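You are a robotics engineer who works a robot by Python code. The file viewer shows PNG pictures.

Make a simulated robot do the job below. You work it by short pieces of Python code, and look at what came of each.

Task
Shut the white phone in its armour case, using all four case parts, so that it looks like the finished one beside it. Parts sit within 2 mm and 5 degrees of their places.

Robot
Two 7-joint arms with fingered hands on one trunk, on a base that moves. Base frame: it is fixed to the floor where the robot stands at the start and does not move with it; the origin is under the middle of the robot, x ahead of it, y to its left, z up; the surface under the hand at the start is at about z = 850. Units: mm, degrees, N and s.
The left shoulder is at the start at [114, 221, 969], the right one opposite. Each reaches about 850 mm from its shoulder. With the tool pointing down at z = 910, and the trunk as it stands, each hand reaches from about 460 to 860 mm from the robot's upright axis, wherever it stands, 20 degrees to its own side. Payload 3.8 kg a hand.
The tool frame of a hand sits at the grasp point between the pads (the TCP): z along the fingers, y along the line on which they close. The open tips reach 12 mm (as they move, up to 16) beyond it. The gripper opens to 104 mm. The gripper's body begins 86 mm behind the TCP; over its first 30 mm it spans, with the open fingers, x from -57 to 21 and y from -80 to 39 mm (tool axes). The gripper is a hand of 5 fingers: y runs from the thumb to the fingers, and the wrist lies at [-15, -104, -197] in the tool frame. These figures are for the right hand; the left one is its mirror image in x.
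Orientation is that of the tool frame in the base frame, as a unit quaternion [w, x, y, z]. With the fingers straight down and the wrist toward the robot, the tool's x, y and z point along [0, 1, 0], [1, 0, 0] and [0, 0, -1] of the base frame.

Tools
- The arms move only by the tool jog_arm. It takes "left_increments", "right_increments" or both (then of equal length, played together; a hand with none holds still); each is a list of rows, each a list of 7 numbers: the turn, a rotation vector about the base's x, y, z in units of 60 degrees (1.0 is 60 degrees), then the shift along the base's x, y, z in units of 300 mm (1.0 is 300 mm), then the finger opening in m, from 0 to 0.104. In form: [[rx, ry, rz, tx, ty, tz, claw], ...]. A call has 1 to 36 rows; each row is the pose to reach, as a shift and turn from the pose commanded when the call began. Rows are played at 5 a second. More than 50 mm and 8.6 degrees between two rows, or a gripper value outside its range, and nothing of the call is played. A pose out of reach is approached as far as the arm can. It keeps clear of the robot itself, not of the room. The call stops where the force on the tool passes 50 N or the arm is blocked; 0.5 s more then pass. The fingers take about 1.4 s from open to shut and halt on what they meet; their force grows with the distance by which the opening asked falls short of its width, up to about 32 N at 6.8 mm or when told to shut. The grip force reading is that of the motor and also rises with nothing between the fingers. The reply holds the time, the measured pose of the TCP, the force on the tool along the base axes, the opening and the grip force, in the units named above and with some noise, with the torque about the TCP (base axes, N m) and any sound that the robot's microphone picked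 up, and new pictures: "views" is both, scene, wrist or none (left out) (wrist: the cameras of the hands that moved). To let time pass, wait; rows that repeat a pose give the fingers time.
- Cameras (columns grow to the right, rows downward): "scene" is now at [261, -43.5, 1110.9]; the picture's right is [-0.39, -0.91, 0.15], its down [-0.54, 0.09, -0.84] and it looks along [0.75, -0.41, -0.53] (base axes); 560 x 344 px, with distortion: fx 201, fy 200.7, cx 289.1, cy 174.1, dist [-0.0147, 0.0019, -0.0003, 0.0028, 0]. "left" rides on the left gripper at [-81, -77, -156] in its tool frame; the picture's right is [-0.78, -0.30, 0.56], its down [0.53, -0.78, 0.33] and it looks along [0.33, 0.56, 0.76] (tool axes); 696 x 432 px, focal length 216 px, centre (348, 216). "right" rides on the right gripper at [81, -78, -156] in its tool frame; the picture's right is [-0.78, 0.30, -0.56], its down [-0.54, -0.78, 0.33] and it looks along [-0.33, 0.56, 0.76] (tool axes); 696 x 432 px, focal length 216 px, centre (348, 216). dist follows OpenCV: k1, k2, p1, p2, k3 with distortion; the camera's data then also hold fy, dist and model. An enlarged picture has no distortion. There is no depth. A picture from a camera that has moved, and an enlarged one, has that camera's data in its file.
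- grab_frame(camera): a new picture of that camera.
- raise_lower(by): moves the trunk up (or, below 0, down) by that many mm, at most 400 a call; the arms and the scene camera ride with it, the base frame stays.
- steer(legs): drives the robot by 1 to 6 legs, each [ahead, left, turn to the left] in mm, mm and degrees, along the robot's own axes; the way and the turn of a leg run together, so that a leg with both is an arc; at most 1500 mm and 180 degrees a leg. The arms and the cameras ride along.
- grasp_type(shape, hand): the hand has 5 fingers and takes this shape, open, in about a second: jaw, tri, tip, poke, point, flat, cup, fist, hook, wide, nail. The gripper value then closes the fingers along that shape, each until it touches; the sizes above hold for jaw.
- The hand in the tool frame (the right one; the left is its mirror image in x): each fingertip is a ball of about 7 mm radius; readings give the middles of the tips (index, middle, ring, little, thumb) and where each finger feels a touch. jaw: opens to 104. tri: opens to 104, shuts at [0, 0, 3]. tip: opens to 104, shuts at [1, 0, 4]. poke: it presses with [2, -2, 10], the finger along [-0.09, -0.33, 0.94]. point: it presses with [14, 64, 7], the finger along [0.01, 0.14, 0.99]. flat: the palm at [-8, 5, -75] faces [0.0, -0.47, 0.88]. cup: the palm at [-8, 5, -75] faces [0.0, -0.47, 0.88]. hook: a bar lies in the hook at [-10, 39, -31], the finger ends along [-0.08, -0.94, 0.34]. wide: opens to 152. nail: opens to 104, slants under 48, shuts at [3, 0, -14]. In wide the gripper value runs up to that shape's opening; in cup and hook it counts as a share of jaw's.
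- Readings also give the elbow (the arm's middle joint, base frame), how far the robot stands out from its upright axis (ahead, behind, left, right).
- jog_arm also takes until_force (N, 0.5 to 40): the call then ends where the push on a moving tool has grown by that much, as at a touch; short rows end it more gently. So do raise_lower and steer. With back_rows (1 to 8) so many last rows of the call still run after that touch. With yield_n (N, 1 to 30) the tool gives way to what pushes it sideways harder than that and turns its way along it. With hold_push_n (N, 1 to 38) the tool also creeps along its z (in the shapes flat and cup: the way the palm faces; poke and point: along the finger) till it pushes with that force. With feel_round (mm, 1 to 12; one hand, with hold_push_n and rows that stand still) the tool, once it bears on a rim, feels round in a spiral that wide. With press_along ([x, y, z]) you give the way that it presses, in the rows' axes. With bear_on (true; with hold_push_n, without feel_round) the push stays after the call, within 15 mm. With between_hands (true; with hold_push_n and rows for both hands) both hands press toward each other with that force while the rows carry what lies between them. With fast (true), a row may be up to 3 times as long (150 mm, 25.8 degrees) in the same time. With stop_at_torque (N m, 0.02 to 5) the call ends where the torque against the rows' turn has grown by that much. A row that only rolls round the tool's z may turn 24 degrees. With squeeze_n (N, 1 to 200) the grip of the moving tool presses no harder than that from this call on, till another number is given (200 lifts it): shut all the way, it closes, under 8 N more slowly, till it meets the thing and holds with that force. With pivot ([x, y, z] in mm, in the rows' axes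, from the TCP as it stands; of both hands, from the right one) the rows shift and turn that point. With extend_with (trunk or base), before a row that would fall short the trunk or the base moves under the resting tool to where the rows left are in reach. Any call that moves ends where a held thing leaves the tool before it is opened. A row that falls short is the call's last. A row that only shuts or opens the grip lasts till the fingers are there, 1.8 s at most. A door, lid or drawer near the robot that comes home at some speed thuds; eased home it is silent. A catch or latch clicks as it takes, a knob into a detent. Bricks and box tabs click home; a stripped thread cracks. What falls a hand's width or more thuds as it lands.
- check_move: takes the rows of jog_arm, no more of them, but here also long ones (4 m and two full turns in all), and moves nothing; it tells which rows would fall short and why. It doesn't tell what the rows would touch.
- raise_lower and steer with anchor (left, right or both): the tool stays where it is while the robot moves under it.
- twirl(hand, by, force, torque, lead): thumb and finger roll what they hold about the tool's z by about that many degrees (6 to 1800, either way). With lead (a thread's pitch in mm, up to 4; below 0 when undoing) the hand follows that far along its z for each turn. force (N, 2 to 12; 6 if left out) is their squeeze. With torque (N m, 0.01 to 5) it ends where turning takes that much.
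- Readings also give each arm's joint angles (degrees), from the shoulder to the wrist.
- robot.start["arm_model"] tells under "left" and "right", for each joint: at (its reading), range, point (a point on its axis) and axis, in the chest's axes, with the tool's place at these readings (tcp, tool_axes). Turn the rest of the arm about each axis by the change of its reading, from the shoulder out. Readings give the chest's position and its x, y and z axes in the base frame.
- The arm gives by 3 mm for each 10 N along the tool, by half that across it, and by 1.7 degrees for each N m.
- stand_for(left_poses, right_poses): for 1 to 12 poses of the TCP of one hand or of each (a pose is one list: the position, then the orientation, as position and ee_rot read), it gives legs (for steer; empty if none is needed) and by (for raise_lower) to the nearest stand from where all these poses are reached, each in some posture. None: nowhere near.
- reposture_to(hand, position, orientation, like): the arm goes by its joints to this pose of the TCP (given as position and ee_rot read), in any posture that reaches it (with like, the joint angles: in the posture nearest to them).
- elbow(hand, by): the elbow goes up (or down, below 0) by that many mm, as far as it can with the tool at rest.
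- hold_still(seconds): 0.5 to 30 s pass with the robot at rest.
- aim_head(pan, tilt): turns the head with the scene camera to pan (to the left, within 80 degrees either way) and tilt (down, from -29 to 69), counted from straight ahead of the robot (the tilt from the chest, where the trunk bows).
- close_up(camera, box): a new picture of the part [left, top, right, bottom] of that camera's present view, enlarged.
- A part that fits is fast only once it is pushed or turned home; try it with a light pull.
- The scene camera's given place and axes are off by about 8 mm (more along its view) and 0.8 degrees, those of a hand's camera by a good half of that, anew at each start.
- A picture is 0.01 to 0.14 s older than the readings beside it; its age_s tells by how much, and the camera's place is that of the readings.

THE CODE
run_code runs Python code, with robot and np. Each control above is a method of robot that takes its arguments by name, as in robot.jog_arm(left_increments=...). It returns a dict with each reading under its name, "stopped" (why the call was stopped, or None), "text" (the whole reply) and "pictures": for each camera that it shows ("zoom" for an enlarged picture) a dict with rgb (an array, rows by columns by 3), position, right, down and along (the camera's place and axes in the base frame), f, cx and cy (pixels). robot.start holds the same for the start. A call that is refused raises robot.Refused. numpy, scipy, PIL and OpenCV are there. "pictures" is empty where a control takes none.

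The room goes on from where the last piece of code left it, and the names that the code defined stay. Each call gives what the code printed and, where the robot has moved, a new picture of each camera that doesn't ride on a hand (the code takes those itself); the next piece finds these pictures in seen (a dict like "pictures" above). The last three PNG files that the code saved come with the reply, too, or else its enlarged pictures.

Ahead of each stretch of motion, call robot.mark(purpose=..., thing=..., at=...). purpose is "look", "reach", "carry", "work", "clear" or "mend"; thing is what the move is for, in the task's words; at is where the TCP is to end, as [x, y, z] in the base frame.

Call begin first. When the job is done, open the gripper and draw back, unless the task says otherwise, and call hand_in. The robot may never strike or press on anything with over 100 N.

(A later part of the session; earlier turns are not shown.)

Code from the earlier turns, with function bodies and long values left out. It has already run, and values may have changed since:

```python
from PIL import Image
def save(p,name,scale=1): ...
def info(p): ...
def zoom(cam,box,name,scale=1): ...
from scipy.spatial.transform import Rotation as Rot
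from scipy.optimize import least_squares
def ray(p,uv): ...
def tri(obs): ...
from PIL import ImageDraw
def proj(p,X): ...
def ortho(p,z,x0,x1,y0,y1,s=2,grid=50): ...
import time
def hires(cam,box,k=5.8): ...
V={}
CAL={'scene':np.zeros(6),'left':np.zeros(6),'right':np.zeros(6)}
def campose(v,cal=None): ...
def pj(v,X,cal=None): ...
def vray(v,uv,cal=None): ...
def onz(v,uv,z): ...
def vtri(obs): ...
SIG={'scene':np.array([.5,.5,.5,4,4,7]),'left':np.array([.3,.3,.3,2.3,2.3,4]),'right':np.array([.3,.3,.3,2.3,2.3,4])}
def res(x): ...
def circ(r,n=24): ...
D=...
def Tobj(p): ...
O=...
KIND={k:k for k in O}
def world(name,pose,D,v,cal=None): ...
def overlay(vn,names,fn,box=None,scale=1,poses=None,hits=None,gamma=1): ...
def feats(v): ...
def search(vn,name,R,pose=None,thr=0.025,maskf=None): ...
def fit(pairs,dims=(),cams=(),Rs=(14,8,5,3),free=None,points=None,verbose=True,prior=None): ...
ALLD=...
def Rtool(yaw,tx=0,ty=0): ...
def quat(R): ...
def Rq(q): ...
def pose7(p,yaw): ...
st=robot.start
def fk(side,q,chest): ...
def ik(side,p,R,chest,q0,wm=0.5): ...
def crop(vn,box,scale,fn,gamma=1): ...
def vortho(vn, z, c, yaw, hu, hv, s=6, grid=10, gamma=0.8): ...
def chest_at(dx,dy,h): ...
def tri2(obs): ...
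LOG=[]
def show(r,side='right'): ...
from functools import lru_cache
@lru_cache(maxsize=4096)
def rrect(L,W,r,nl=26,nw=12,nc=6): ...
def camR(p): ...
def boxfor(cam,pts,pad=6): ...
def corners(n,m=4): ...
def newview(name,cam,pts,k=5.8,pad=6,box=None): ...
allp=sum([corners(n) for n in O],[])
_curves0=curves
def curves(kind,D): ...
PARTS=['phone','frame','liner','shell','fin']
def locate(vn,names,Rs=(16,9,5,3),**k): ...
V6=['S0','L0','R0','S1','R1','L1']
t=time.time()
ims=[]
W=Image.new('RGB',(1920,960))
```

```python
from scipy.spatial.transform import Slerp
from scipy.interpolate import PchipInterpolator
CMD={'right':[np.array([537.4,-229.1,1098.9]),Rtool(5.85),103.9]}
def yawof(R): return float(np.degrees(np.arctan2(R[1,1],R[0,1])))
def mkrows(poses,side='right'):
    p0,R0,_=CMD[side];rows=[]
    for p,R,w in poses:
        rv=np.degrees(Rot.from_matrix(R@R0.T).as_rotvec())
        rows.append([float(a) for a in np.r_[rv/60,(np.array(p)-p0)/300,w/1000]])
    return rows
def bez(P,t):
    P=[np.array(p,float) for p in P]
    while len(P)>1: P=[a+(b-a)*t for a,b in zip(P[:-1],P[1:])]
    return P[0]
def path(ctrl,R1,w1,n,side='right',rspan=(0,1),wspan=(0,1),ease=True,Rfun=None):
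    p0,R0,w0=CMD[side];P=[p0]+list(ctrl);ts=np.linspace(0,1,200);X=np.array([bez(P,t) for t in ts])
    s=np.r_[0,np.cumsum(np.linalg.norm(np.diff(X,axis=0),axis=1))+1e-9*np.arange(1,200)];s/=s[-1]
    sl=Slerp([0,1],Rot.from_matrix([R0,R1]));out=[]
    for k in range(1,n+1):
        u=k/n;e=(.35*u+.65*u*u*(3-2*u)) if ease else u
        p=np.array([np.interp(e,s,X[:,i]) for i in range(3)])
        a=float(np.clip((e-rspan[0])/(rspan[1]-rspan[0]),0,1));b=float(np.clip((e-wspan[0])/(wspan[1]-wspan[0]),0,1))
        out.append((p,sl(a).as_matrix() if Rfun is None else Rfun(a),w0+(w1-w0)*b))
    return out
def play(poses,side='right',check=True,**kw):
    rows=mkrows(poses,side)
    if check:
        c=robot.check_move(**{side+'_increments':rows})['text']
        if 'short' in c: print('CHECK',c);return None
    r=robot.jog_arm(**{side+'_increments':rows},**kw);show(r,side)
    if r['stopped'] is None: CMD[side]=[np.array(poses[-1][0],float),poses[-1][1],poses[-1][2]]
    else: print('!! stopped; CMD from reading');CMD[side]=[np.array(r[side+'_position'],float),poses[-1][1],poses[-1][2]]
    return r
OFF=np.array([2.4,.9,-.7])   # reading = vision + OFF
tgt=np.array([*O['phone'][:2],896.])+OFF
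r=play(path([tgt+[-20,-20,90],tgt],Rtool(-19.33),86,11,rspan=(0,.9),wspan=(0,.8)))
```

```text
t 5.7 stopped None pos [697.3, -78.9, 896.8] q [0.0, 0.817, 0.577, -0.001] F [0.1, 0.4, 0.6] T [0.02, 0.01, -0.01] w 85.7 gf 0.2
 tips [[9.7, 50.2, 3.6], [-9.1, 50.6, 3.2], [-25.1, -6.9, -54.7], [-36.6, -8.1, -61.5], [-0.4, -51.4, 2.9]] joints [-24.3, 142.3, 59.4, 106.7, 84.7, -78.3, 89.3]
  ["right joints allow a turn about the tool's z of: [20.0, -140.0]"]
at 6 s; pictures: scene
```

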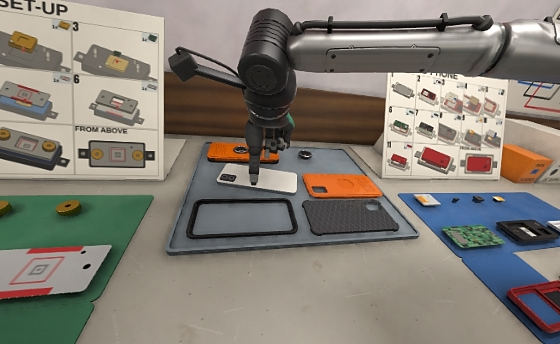

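```python
def tipsworld(r,side='right',off=None):
    R=Rq(r[side+'_ee_rot']);return np.array(r[side+'_position'])-(OFF if off is None else off)+np.array(r[side+'_fingertips'])@R.T
CAL['sceneN']=CAL['S1'].copy()
def sameview(name,cam,ref,pts,k=5.8,pad=6,box=None):
    v=newview(name,cam,pts,k,pad,box);o,R=campose(V[ref]);Rn=camR(v)
    CAL[name]=np.r_[np.degrees(Rot.from_matrix(Rn.T@R).as_rotvec()),Rn.T@(o-v['position'])];return v
def handview(name,pts,k=3.,pad=6,box=None):
    v=newview(name,'right',pts,k,pad,box);CAL[name]=CAL['right']+np.r_[0,0,0,camR(v).T@(-OFF)];return v
tw=tipsworld(r)
handview('R2',corners('phone')+corners('frame')+corners('fin')+list(tw[[0,1,4]]))
sameview('S2','scene','S1',corners('phone')+corners('frame')+corners('fin')+list(tw[[0,1,4]]))
sameview('L2','left','L1',corners('phone')+list(tw[[0,1,4]]),k=4)
def balls(vn,fn,tw,idx=(0,1,4)):
    im=Image.open(fn);d=ImageDraw.Draw(im);v=V[vn];o,R=campose(v)
    for i in idx:
        e=tw[i]-o;e/=np.linalg.norm(e);a=np.cross(e,[0,0,1]);a/=np.linalg.norm(a);b=np.cross(e,a)
        for t in np.arange(24)/24*2*np.pi:
            q=pj(v,tw[i]+7*(a*np.cos(t)+b*np.sin(t)));d.ellipse([q[0]-1,q[1]-1,q[0]+1,q[1]+1],fill=(255,0,0))
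    im.save(fn)
locate('R2',['phone','frame','fin','tray'])
for vn in ['R2','S2','L2']: overlay(vn,list(O),'ov_'+vn+'.png');balls(vn,'ov_'+vn+'.png',tw)
```

```text
R2 [ 31.  80. 410. 432.] (1095, 1266, 3)
S2 [172. 136. 304. 250.] (783, 950, 3)
L2 [495. 128. 696. 225.] (628, 948, 3)
fin [805.66 -61.21 876.8  174.36] {'R2': (118, 0.5)}
frame [595.16 -40.53 868.31  -5.61] {'R2': (78, 0.25)}
phone [696.58 -80.39 871.28 -19.33] {'R2': (112, 0.22)}
tray [ 690.89 -148.44  866.67   -5.62] {'R2': (115, 0.24)}
R2 [-0.08  0.17 -0.04  3.97  5.37 -9.91]
at 6 s; pictures: ov_R2.png, ov_S2.png, ov_L2.png
```

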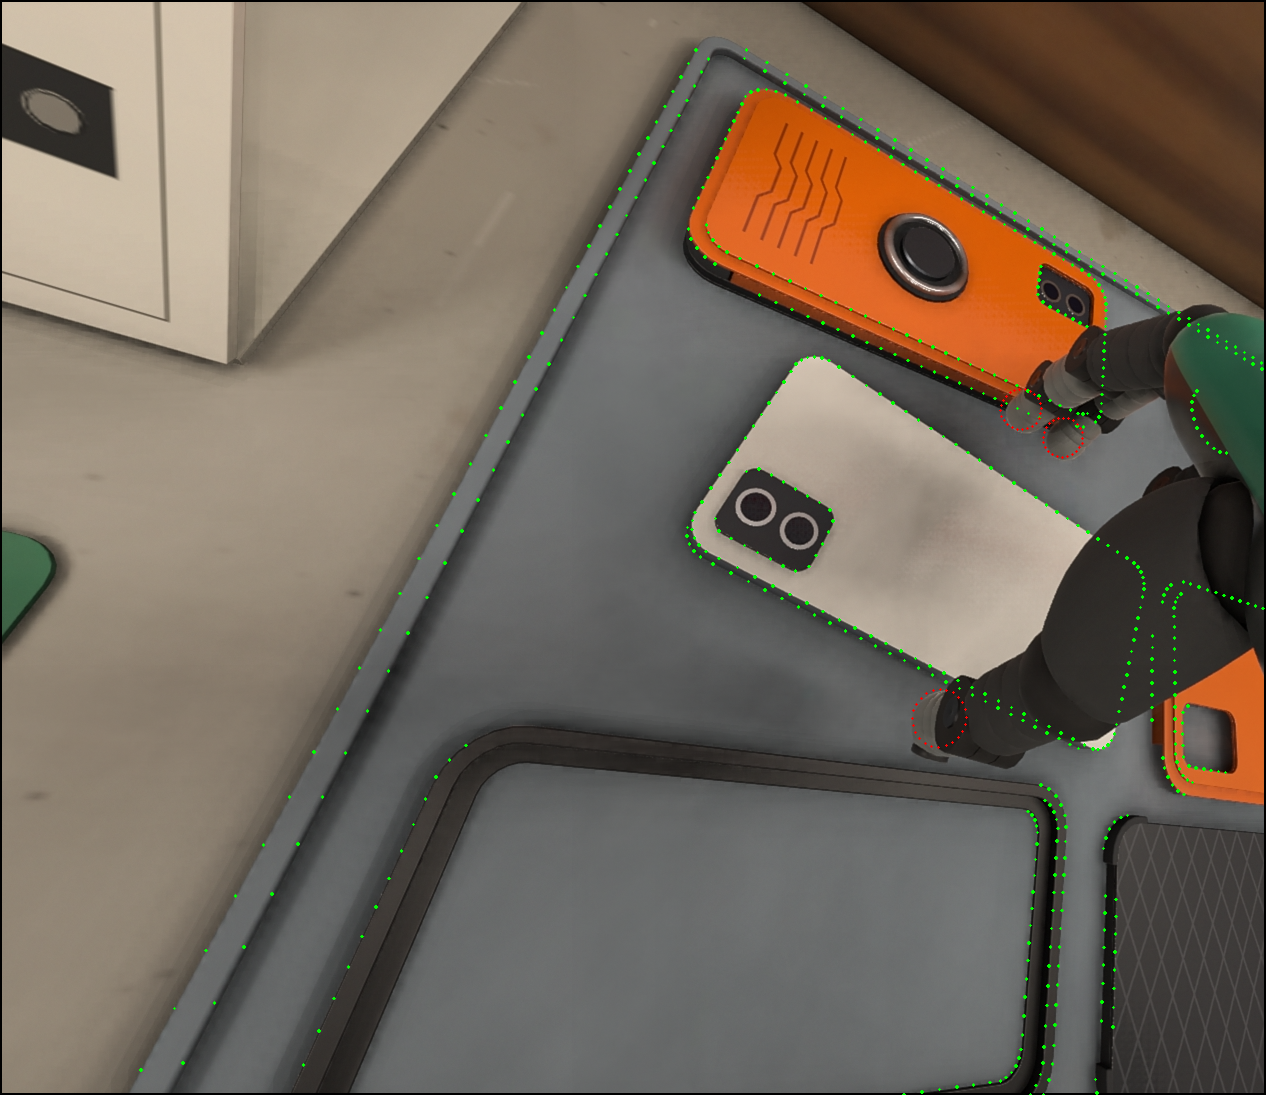

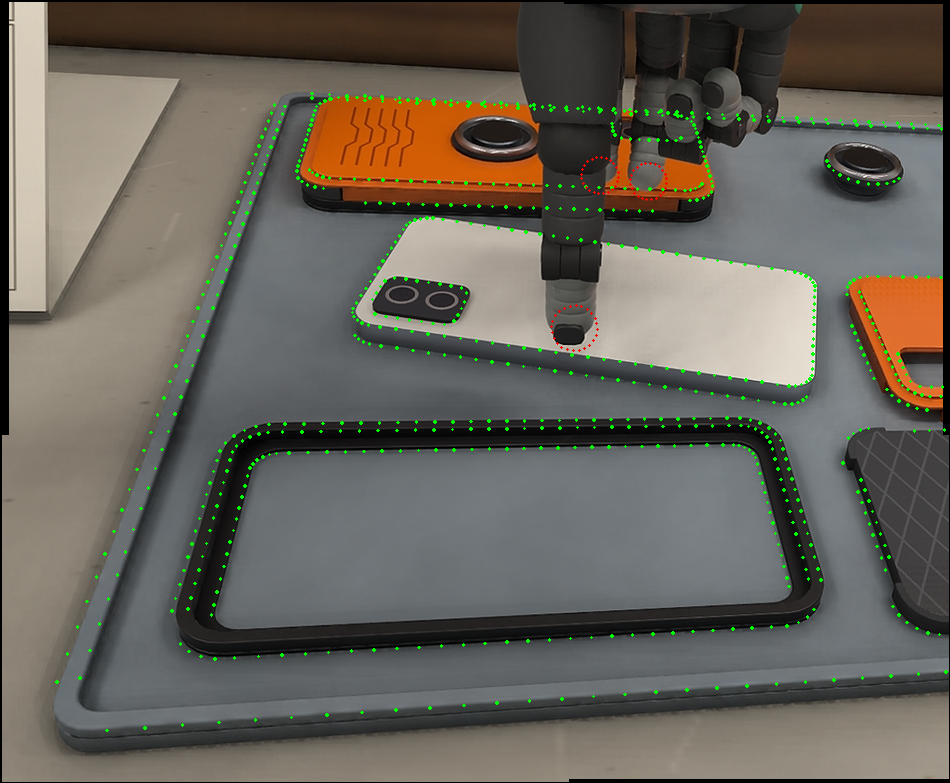

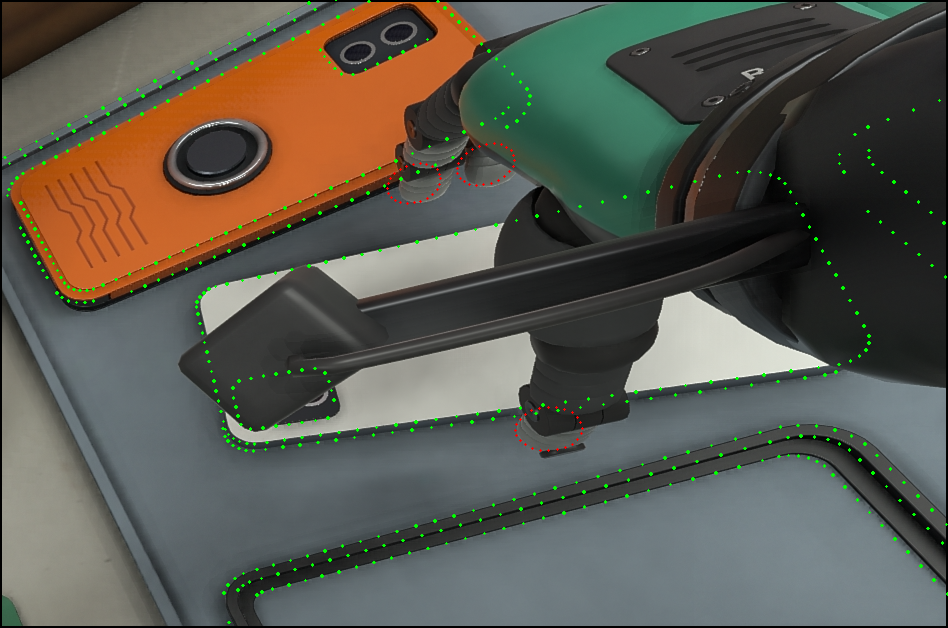

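```python
for vn,m in [('S0','scene'),('L0','left'),('R0','right')]:
    if V[vn]['cam']!=vn: V[vn]['mount']=m;V[vn]['cam']=vn;CAL[vn]=CAL[m].copy();SIG[vn]=np.array([1,1,1,6,6,6.])
MS={'scene':np.array([.6,.6,.6,4,4,8]),'left':np.array([.3,.3,.3,2.5,2.5,5]),'right':np.array([.3,.3,.3,2.5,2.5,5])}
def handeye(views,apply=True,fixscale=None):
    c0=np.array([690,-148,865.]);F={vn:campose(V[vn]) for vn in views};mounts=['scene','left','right']
    def un(x): return (1+x[0]/100 if fixscale is None else fixscale),Rot.from_rotvec(np.radians(x[1:4])).as_matrix(),x[4:7],{m:x[7+6*i:13+6*i] for i,m in enumerate(mounts)}
    def errs(x):
        s,Rw,tw_,M=un(x);E={}
        for vn in views:
            v=V[vn];o,R=F[vn];o=c0+tw_+s*Rw@(o-c0);R=Rw@R;Rn=camR(v);c=M[v['mount']]
            on=np.array(v['position'])+Rn@c[3:];Rm=Rn@Rot.from_rotvec(np.radians(c[:3])).as_matrix()
            E[vn]=np.r_[np.degrees(Rot.from_matrix(R@Rm.T).as_rotvec()),o-on]
        return E
    def res(x):
        s,Rw,tw_,M=un(x)
        return np.concatenate([e/np.array([.06,.06,.06,.5,.5,.5]) for e in errs(x).values()]+[M[m]/MS[m] for m in mounts]+[x[1:3]/.02,[x[0]*.01]])
    sol=least_squares(res,np.zeros(25));s,Rw,tw_,M=un(sol.x)
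    print('scale',round(s,4),'rot',sol.x[1:4].round(2),'t',tw_.round(2));[print(m,M[m].round(2)) for m in mounts];[print(vn,e.round(2)) for vn,e in errs(sol.x).items()]
    if apply:
        for vn in V:
            v=V[vn];o,R=campose(v);o=c0+tw_+s*Rw@(o-c0);R=Rw@R;Rn=camR(v)
            CAL[vn]=np.r_[np.degrees(Rot.from_matrix(Rn.T@R).as_rotvec()),Rn.T@(o-v['position'])]
        for n in O: O[n]=np.array(O[n],float);O[n][:3]=c0+tw_+s*Rw@(O[n][:3]-c0);O[n][3]+=sol.x[3]
        for k in D: D[k]*=s
        CAL.update(M)
handeye(['S0','L0','R0','S1','R1','L1','R2'])
OFF=np.zeros(3)
for n in O: print(n,O[n].round(2))
print({k:round(float(v),2) for k,v in D.items()})
tw=tipsworld(r)
for vn in ['R2','S2','L2']: overlay(vn,[],'ov_'+vn+'.png');balls(vn,'ov_'+vn+'.png',tw)
W=Image.new('RGB',(1800,1000))
for k,(vn,b) in enumerate([('R2',(860,330,1160,830)),('S2',(490,110,670,410)),('L2',(360,90,660,590))]): W.paste(Image.open('ov_'+vn+'.png').crop(b).resize((600,1000),Image.LANCZOS),(600*k,0))
W.save('tips.png')
import os
for vn in ['R2','S2','L2']: os.remove('ov_'+vn+'.png')
```

```text
scale 1.0203 rot [-0.01  0.   -0.18] t [ 4.5  -1.05 -7.64]
scene [-0.56 -0.87  0.13 -3.75  1.46  9.18]
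left [-0.15 -0.12  0.22 -2.37  0.64  1.01]
right [-0.14  0.19  0.1  -0.23  2.55 -6.48]
S0 [-0.01  0.    0.02 -0.13  0.12 -0.16]
L0 [ 0.03  0.04 -0.04  0.31 -0.34 -0.63]
R0 [ 0.02  0.02  0.01  0.2   0.18 -0.5 ]
S1 [ 0.02  0.   -0.01  0.17 -0.07  0.12]
R1 [ 0.03 -0.03  0.   -0.39 -0.44  0.21]
L1 [-0.02 -0.03  0.03 -0.34  0.4   0.67]
R2 [-0.04  0.03 -0.02  0.17  0.15  0.3 ]
phone [701.43 -80.09 863.76 -19.51]
frame [598.08 -39.11 860.73  -5.79]
liner [ 572.84 -226.16  861.12  174.2 ]
shell [ 660.63 -258.47  863.8    -5.82]
fin [812.77 -60.87 869.38 174.19]
ring [ 7.9467e+02 -2.2068e+02  8.6859e+02 -1.8000e-01]
tray [ 695.4  -149.51  859.07   -5.8 ]
{'pL': 159.95, 'pW': 74.02, 'pr': 9.24, 'pt': 7.97, 'bu': 60.01, 'bv': 19.89, 'bL': 29.76, 'bW': 21.7, 'br': 4.73, 'bh': 1.42, 'la': 68.36, 'lb': 54.07, 'lr': 5.1, 'fL': 168.37, 'fW': 82.31, 'fr': 13.29, 'fh': 4.81, 'fiL': 161.31, 'fiW': 74.96, 'fir': 9.63, 'flL': 152.23, 'flW': 67.0, 'flr': 7.31, 'flh': 1.02, 'nL': 164.35, 'nW': 78.4, 'nr': 11.22, 'nh': 5.3, 'nbL': 167.79, 'nbW': 81.73, 'nbr': 12.43, 'nwu': 58.85, 'nwv': 19.33, 'nwL': 28.73, 'nwW': 22.13, 'nwr': 5.1, 'sL': 168.39, 'sW': 82.14, 'sr': 13.13, 'sh': 8.2, 's2L': 159.77, 's2W': 73.58, 's2r': 10.32, 's2h': 1.25, 'ru': -7.86, 'rr': 19.55, 'swu': 60.31, 'swv': 20.37, 'swL': 31.19, 'swW': 22.25, 'swr': 5.1, 'gr': 17.85, 'gh': 5.1, 'gt': 2.04, 'gc': 10.2, 'spt': 1.22, 'tL': 409.87, 'tW': 339.72, 'tiL': 400.49, 'tiW': 330.23}
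at 6 s; pictures: tips.png
```

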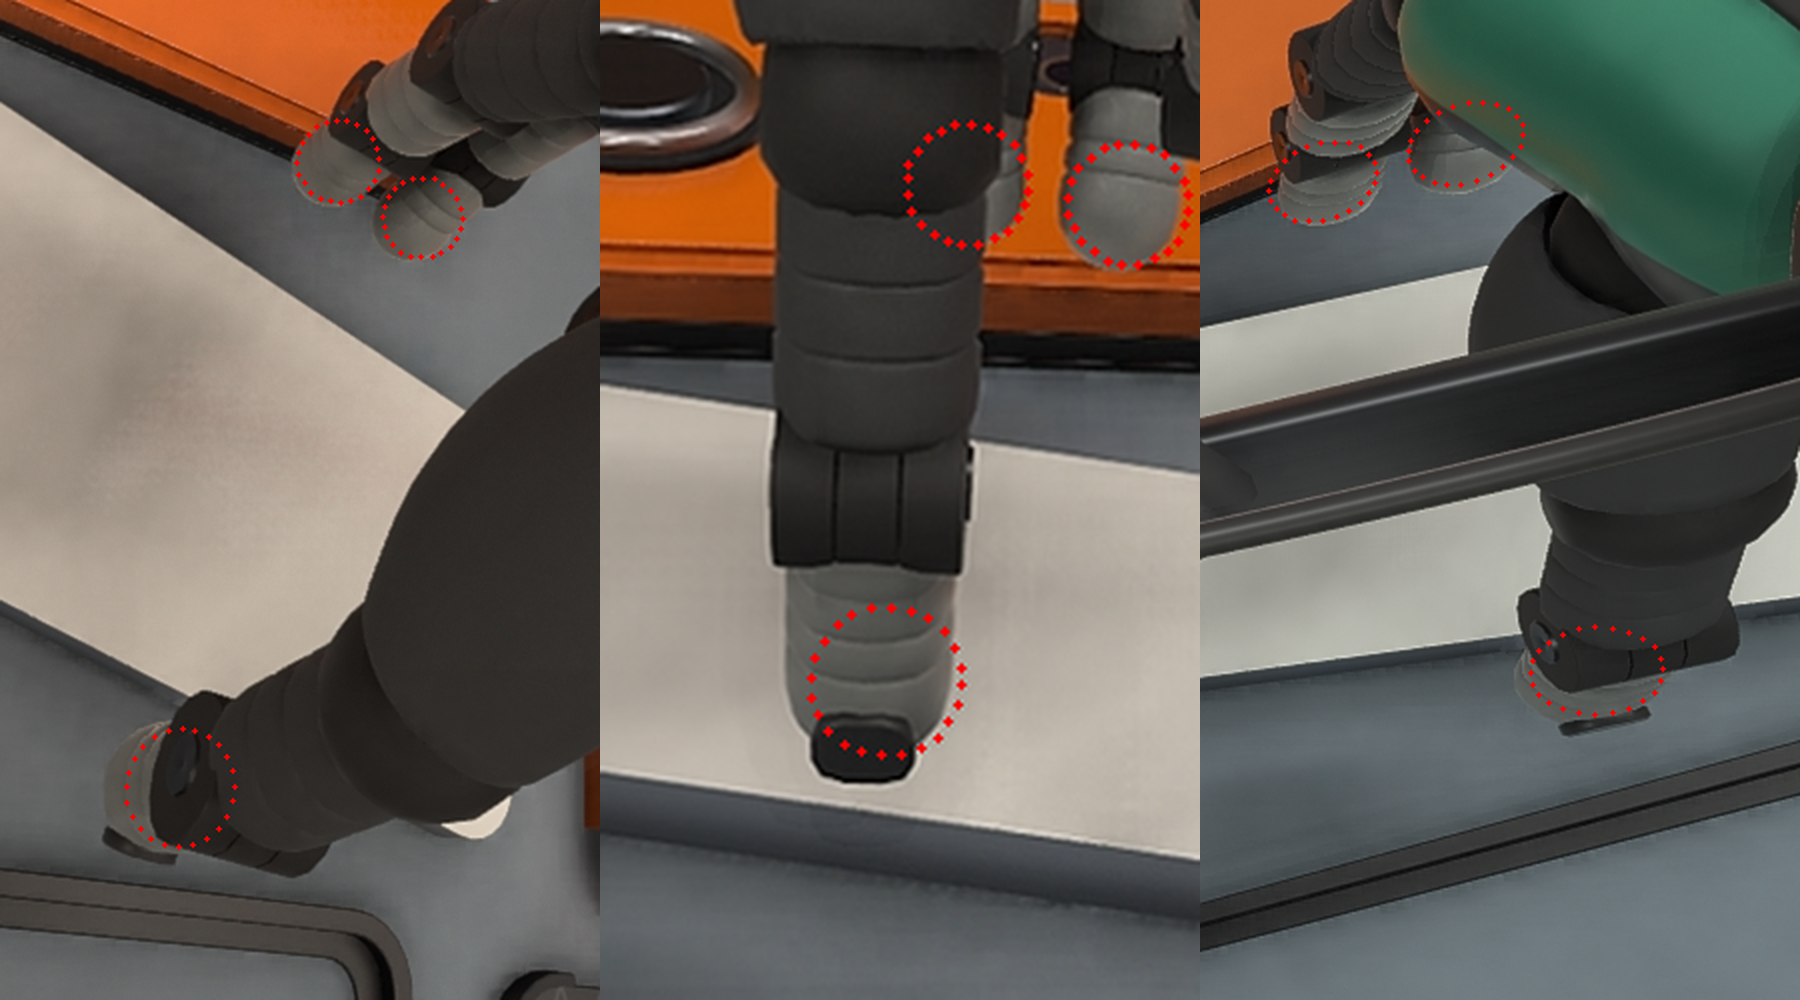

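```python
print(V['L1']['position'],V['L2']['position'],V['L1']['right'],V['L2']['right'],V['S1']['position'],V['S2']['position'])
for vn,rd,side in [('R0',st,'right'),('R1',LOG[1],'right'),('R1',LOG[0],'right'),('R2',r,'right'),('L0',st,'left'),('L1',LOG[0],'left'),('L1',LOG[1],'left'),('L2',r,'left')]:
    v=V[vn];R=Rq(rd[side+'_ee_rot']);print(vn,(R.T@(v['position']-np.array(rd[side+'_position']))).round(2),(R.T@camR(v)).T.round(4).tolist())
print(CMD['right'][0],r['right_position'])
print(r['text'])
```

```text
[ 562.4   89.9 1280.1] [ 561.9   91.6 1280.8] [-0.21700773 -0.80096836 -0.55799402] [-0.21450664 -0.80229691 -0.55705167] [ 348.1   -7.  1111.2] [ 347.7   -6.7 1111.4]
R0 [  82.34  -78.3  -155.47] [[-0.7742, 0.2967, -0.5591], [-0.5362, -0.7768, 0.3303], [-0.3363, 0.5555, 0.7605]]
R1 [  81.34  -77.83 -155.4 ] [[-0.7764, 0.2954, -0.5567], [-0.5339, -0.7776, 0.332], [-0.3349, 0.555, 0.7615]]
R1 [  78.85  -77.57 -154.4 ] [[-0.7791, 0.2934, -0.554], [-0.5315, -0.7778, 0.3355], [-0.3324, 0.5558, 0.762]]
R2 [  80.41  -78.46 -154.44] [[-0.7758, 0.2964, -0.557], [-0.5355, -0.7762, 0.3328], [-0.3337, 0.5564, 0.7609]]
L0 [ -79.7  -78.4 -156.5] [[-0.7757, -0.2954, 0.5577], [0.5347, -0.7771, 0.3321], [0.3353, 0.5558, 0.7607]]
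L1 [ -82.84  -77.66 -154.58] [[-0.7731, -0.3003, 0.5587], [0.5394, -0.7747, 0.3299], [0.3338, 0.5564, 0.7609]]
L1 [ -80.81  -77.72 -153.6 ] [[-0.7747, -0.2974, 0.558], [0.5367, -0.7758, 0.3317], [0.3343, 0.5565, 0.7607]]
L2 [ -79.9   -77.85 -154.3 ] [[-0.7759, -0.296, 0.5571], [0.5353, -0.7762, 0.3331], [0.3338, 0.5566, 0.7608]]
[698.97942439 -79.48973099 895.3       ] [697.3, -78.9, 896.8]
clock: 5.7
left_position: [631.1, 179.1, 1126.5]
left_ee_rot: [0.0, 0.67, 0.743, 0.0]
left_ft_force: [-0.3, 0.3, -0.1]
left_ft_torque: [0.0, -0.03, 0.0]
left_grip_width: 103.9
left_grasp_force: 0.0
left_shape: jaw
left_fingertips: [[-6.1, 58.0, 3.1], [11.5, 59.4, 4.5], [27.3, 60.2, 0.9], [43.6, 57.1, -18.7], [-0.1, -58.1, 2.2]]
left_joint angles: [133.3, 27.2, -55.0, 83.7, 71.8, -115.2, 48.2]
left_elbow: [411.0, 373.1, 1087.9]
right_position: [697.3, -78.9, 896.8]
right_ee_rot: [0.0, 0.817, 0.577, -0.001]
right_ft_force: [0.1, 0.4, 0.6]
right_ft_torque: [0.02, 0.01, -0.01]
right_grip_width: 85.7
right_grasp_force: 0.2
right_shape: tri
right_fingertips: [[9.7, 50.2, 3.6], [-9.1, 50.6, 3.2], [-25.1, -6.9, -54.7], [-36.6, -8.1, -61.5], [-0.4, -51.4, 2.9]]
right_joint angles: [-24.3, 142.3, 59.4, 106.7, 84.7, -78.3, 89.3]
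right_elbow: [423.4, -338.5, 1129.2]
right joints allow a turn about the tool's z of: [20.0, -140.0]
trunk travel left (down, up): [-75.0, 381.0]
robot x, y, heading: [85.2, 7.7, 5.9]
stands out: [668.0, 371.0, 413.0, 455.0]
chest position: [161.0, 18.2, 983.9]
chest axes: [[0.9249, 0.0951, -0.3682], [-0.1023, 0.9947, -0.0003], [0.3662, 0.0379, 0.9297]]
head pan, tilt: [-24.8, 12.3]
at 6 s; pictures: none, as the robot has not moved
```

```python
Mt=np.array([80.8,-78.0,-155.1]);MR=np.array([[-0.7758,0.2962,-0.5571],[-0.5353,-0.7768,0.3320],[-0.3344,0.5558,0.7610]]).T
u_,s_,vt_=np.linalg.svd(MR);MR=u_@vt_
def tcpv(vn):
    o,R=campose(V[vn]);c=CAL['right'];Rn=R@Rot.from_rotvec(np.radians(c[:3])).as_matrix().T;on=o-Rn@c[3:]
    Rt=Rn@MR.T;return on-Rt@Mt,Rt
def tilt(R): 
    y=yawof(R);return np.degrees(Rot.from_matrix(Rtool(y).T@R).as_rotvec())[:2].round(2)
p,R=tcpv('R2');print(p.round(2),yawof(R),tilt(R),'cmd',CMD['right'][0].round(2))
def rebase(vn):
    p,R=tcpv(vn);print('rebase by',(p-CMD['right'][0]).round(2),np.degrees(Rot.from_matrix(R@CMD['right'][1].T).as_rotvec()).round(2));CMD['right'][0]=p;CMD['right'][1]=R
rebase('R2')
FLOOR=855.8
tgt=np.array([*O['phone'][:2],FLOOR+1+10.3])
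P=path([tgt+[0,0,12],tgt],Rtool(O['phone'][3]),86,5,rspan=(0,.6))
r=play(P)
```

```text
[696.95 -79.04 896.5 ] -19.52584873540386 [ 0.05 -0.12] cmd [698.98 -79.49 895.3 ]
rebase by [-2.02  0.45  1.2 ] [-0.1   0.08 -0.2 ]
t 7.1 stopped None pos [700.9, -81.4, 866.7] q [0.0, 0.817, 0.577, -0.001] F [-0.2, 0.2, 0.0] T [-0.03, -0.02, 0.03] w 85.7 gf 0.1
 tips [[9.7, 50.2, 3.6], [-9.1, 50.6, 3.2], [-25.1, -6.9, -54.7], [-36.6, -8.1, -61.5], [-0.4, -51.4, 2.9]] joints [-29.5, 140.9, 60.6, 107.8, 79.7, -77.9, 91.3]
  ['right_touch: [-, [-12.1, 52.1, 12.0], -, -, -]', "right joints allow a turn about the tool's z of: [30.0, -140.0]"]
at 7 s; pictures: scene
```

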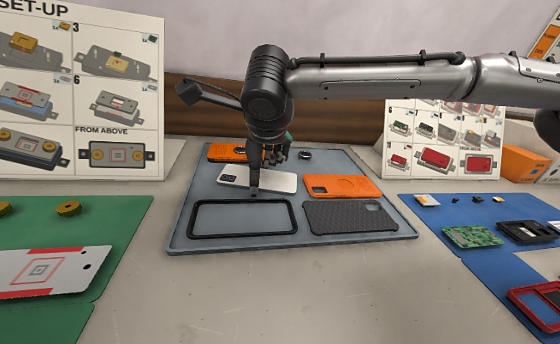

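```python
def tipsv(vn,r):
    p,R=tcpv(vn);return p+np.array(r['right_fingertips'])@R.T
def handview(name,pts,k=3.,pad=6,box=None): return newview(name,'right',pts,k,pad,box)
tw=tipsworld(r)
handview('R3',corners('phone')+corners('frame')+corners('fin')+list(tw[[0,1,4]]))
locate('R3',['phone','frame','fin','tray'],verbose=False)
p,R=tcpv('R3');print(p.round(2),yawof(R),tilt(R),'cmd',CMD['right'][0].round(2))
tw=tipsv('R3',r);print(tw.round(1))
def tipzoom(cam,ref,X,half,fn,tw=None,gamma=.7,scale=2):
    p=robot.grab_frame(camera=cam)['pictures'][cam];q=proj(p,X);H,W=p['rgb'].shape[:2];hw=half;hh=half*H/W
    bx=[int(max(0,q[0]-hw)),int(max(0,q[1]-hh)),int(min(W,q[0]+hw)),int(min(H,q[1]+hh))]
    v=robot.close_up(camera=cam,box=bx)['pictures']['zoom'];v['cam']='_z';v['mount']=cam;o,R=campose(V[ref]);Rn=camR(v)
    CAL['_z']=np.r_[np.degrees(Rot.from_matrix(Rn.T@R).as_rotvec()),Rn.T@(o-v['position'])]
    im=Image.fromarray((255*(v['rgb']/255.)**gamma).astype(np.uint8));im=im.resize((int(im.width*scale),int(im.height*scale)),Image.LANCZOS);d=ImageDraw.Draw(im)
    if tw is not None:
        for c in tw:
            e=c-o;e/=np.linalg.norm(e);a=np.cross(e,[0,0,1]);a/=np.linalg.norm(a);b=np.cross(e,a)
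            for t in np.arange(24)/24*2*np.pi:
                q=pj(v,c+7*(a*np.cos(t)+b*np.sin(t)))*scale;d.ellipse([q[0]-1.5,q[1]-1.5,q[0]+1.5,q[1]+1.5],fill=(255,0,0))
    im.save(fn);return v
tipzoom('scene','S1',tw[4]+[0,0,8],28,'a.png',tw[[0,1,4]]);tipzoom('right','R3',tw[0],50,'b.png',tw[[0,1,4]]);tipzoom('right','R3',tw[4],55,'c.png',tw[[0,1,4]]);
```

```text
R3 [  0.  60. 422. 432.] (1194, 1404, 3)
[701.5  -81.58 866.96] -19.507354693583505 [ 0.06 -0.1 ] cmd [701.43 -80.09 867.1 ]
[[ 752.1  -89.2  863.3]
 [ 746.2 -107.1  863.7]
 [ 686.7 -102.9  921.7]
 [ 681.7 -113.3  928.5]
 [ 652.9  -64.8  864.1]]
at 7 s; pictures: a.png, b.png, c.png
```

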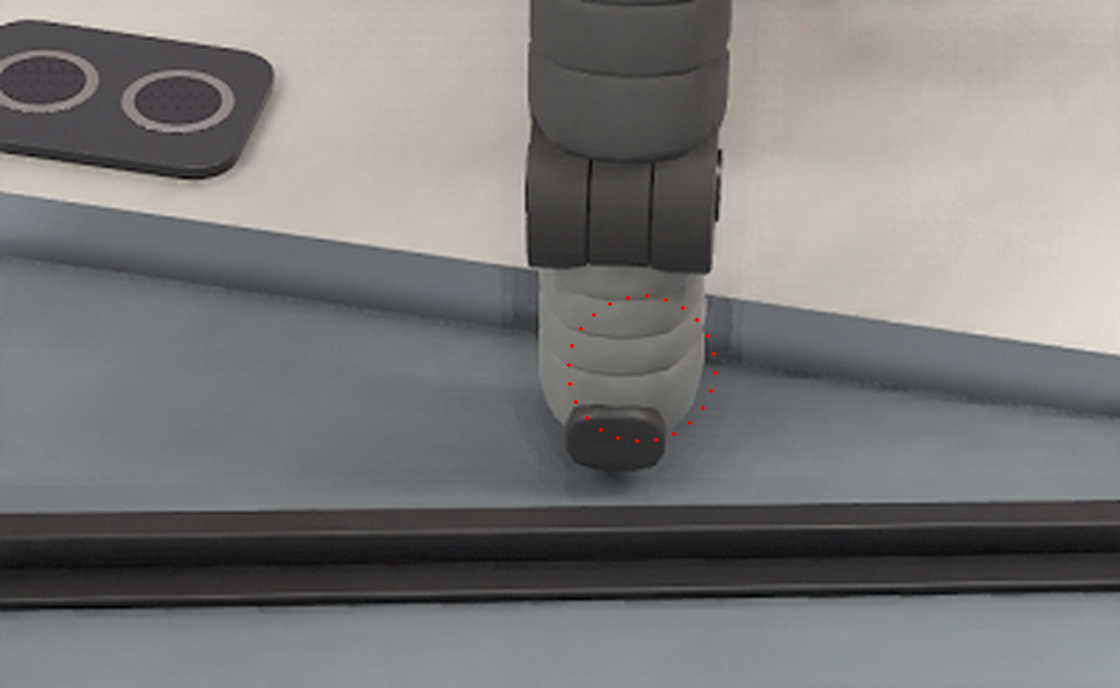

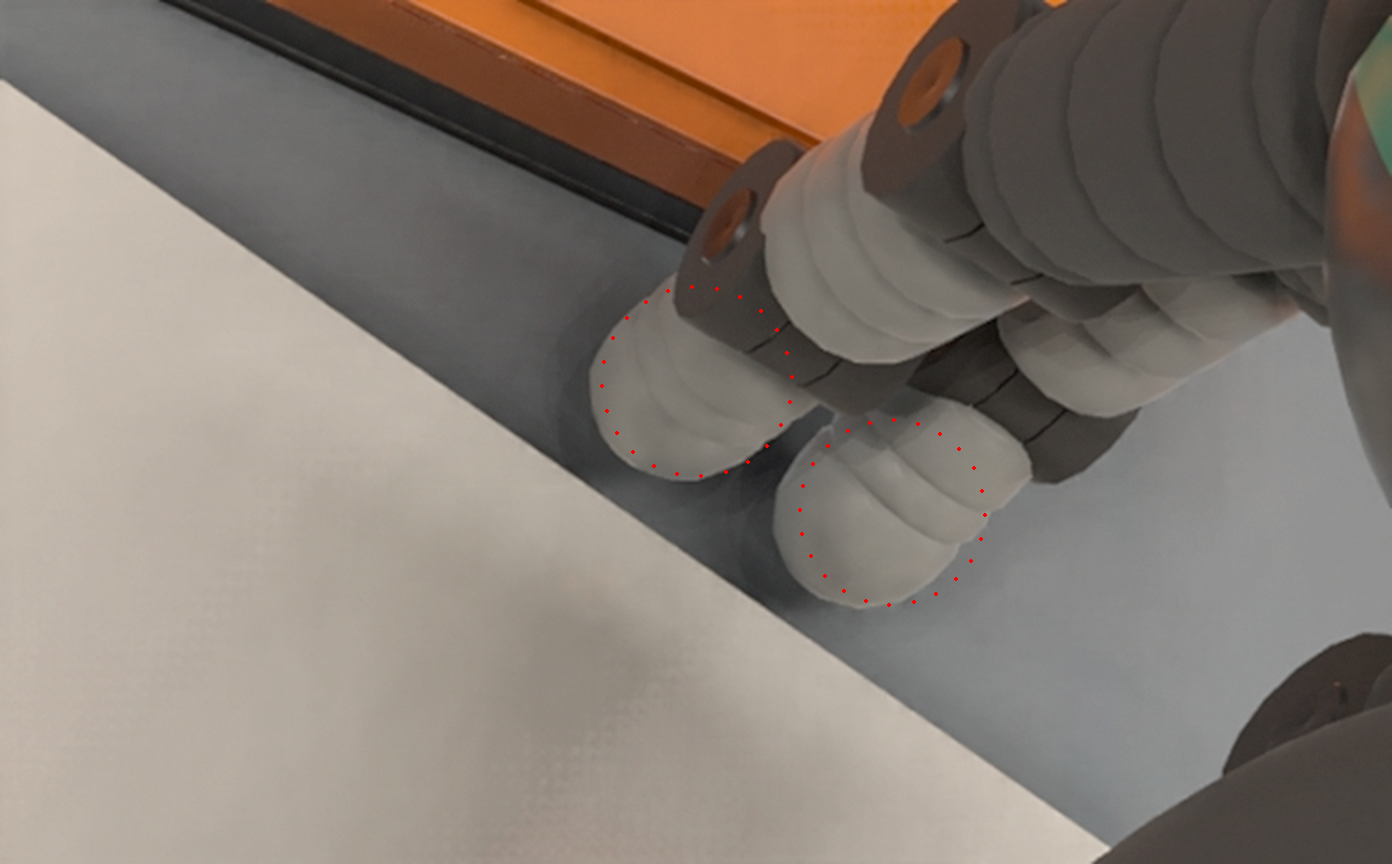

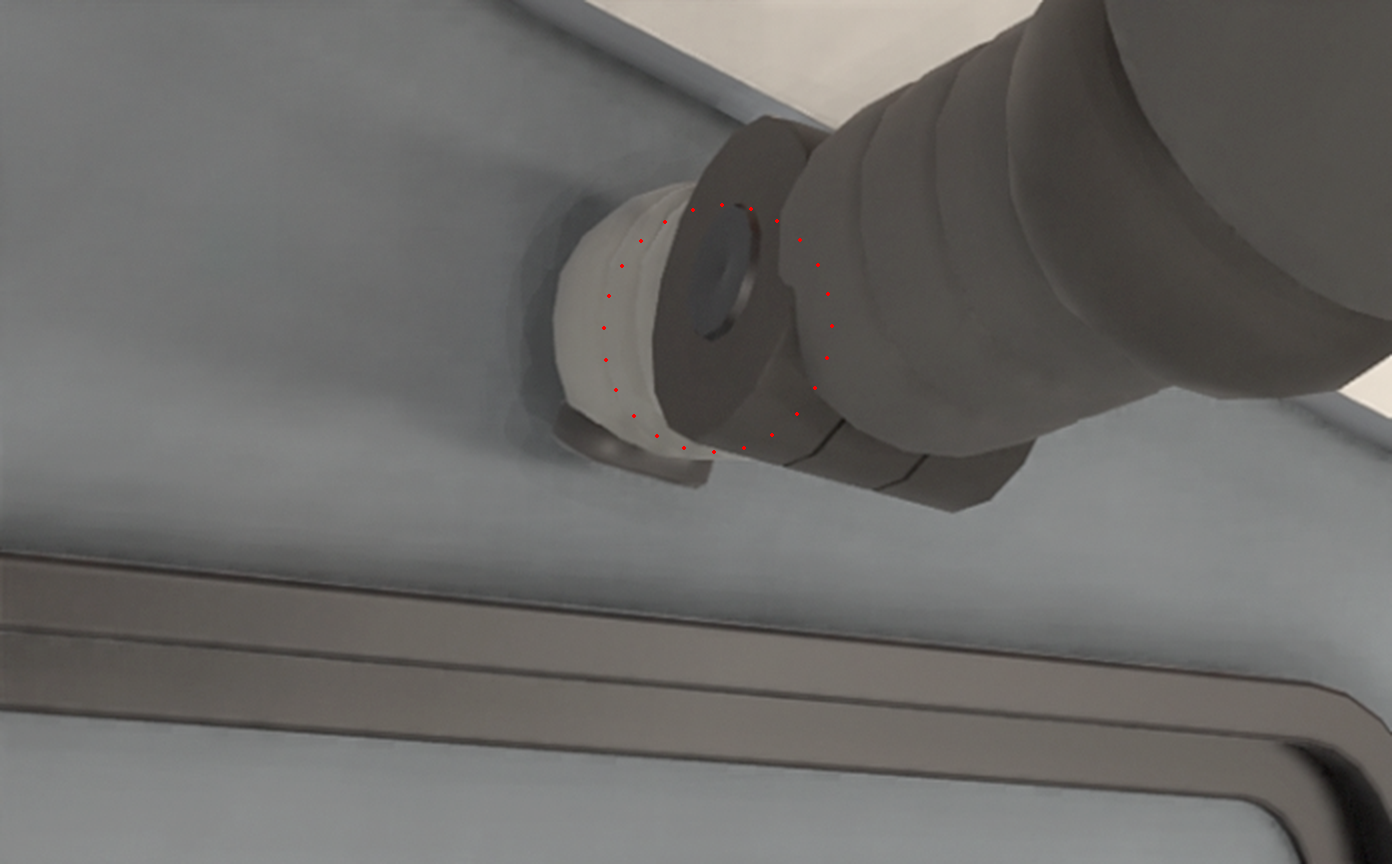

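```python
p0,R0_,w0=CMD['right']
r=play([(p0+[0,0,.4],R0_,76),(p0+[0,0,.5],R0_,65),(p0+[0,0,.5],R0_,65)],squeeze_n=14)
```

```text
t 8.6 stopped None pos [701.0, -81.4, 866.6] q [0.001, 0.817, 0.577, 0.0] F [1.1, -0.8, 0.4] T [-0.08, -0.05, -0.01] w 73.1 gf 14.0
 tips [[9.3, 42.0, 4.1], [-9.2, 42.7, 3.8], [-25.5, -6.9, -62.4], [-35.8, -7.0, -69.1], [-0.3, -40.9, 4.3]] joints [-29.5, 140.9, 60.6, 107.8, 79.7, -77.9, 91.4]
  ['right_touch: [[9.0, 37.3, 3.7], [-10.3, 38.7, 6.0], -, -, [1.1, -36.7, 4.0]]', "right joints allow a turn about the tool's z of: [30.0, -140.0]"]
at 9 s; pictures: scene
```

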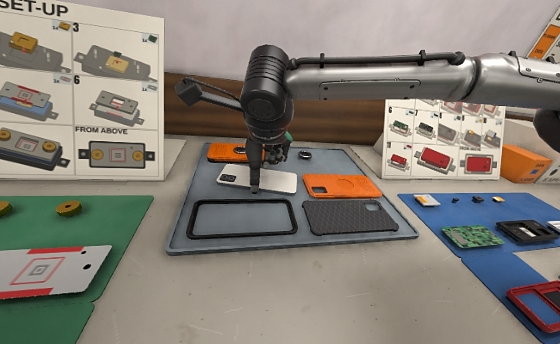

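```python
CMD['right'][0]=np.array([701.3,-81.5,867.3])
tgt=np.array([O['frame'][0]-.3,O['frame'][1]-1.3,876.5])
robot.mark(purpose='carry',thing='white phone',at=[598,-40,870])
p0=CMD['right'][0]
r=play(path([p0+[0,0,45],tgt+[0,0,35],tgt],Rtool(O['frame'][3]),65,11,rspan=(.15,.85)))
```

```text
t 11.2 stopped None pos [599.5, -42.7, 875.0] q [-0.002, 0.741, 0.671, -0.002] F [0.4, 0.6, -1.4] T [0.01, -0.01, -0.01] w 73.1 gf 14.0
 tips [[9.3, 42.0, 4.1], [-9.2, 42.7, 3.8], [-24.6, -5.7, -65.6], [-37.0, -5.1, -69.9], [-0.3, -40.9, 4.3]] joints [-24.0, 136.3, 66.1, 127.1, 82.8, -78.8, 92.7]
  ['right_touch: [[9.6, 38.2, 4.1], [-8.9, 38.0, 3.2], -, -, [-0.3, -36.0, 3.9]]', "right joints allow a turn about the tool's z of: [30.0, -160.0]"]
at 11 s; pictures: scene
```

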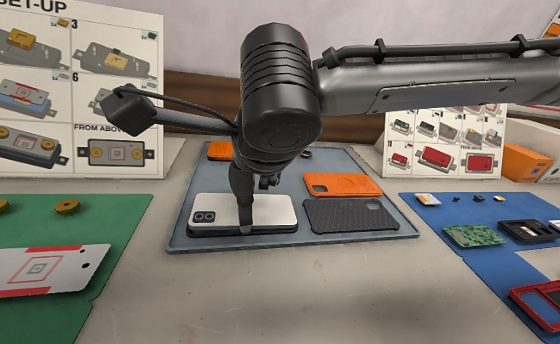

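```python
O['phone']=np.array([599.5,-41.,871.5,-5.8,0,0])
handview('R4',corners('phone')+corners('frame')+corners('fin'))
sameview('S4','scene','S1',corners('frame')+corners('phone')+corners('liner')[:4])
sameview('L4','left','L1',corners('frame')+corners('phone'),k=4)
locate('R4',['fin','tray'],verbose=True)
p,R=tcpv('R4');print(p.round(2),yawof(R),tilt(R),'cmd',CMD['right'][0].round(2))
fit([('R4','phone'),('S4','phone')],Rs=(16,9,5,3))
for vn in ['R4','S4','L4']: overlay(vn,list(O),'ov_'+vn+'.png',gamma=.8)
```

```text
R4 [202.  59. 436. 351.] (1017, 1047, 3)
S4 [171. 187. 403. 251.] (529, 1444, 3)
L4 [500. 189. 696. 309.] (672, 935, 3)
fin [812.77 -60.87 869.38 174.19] {'R4': (126, 0.27)}
tray [ 695.4  -149.51  859.07   -5.8 ] {'R4': (162, 0.04)}
R4 [-0.13  0.2   0.13 -0.34  2.58 -6.66]
[599.4  -41.65 876.18] -5.748238786314034 [ 0.32 -0.03] cmd [597.78 -40.41 876.5 ]
phone [596.92 -39.73 873.64  -6.07  -3.35  -1.11] {'R4': (87, 0.6), 'S4': (75, 1.15)}
at 11 s; pictures: ov_R4.png, ov_S4.png, ov_L4.png
```

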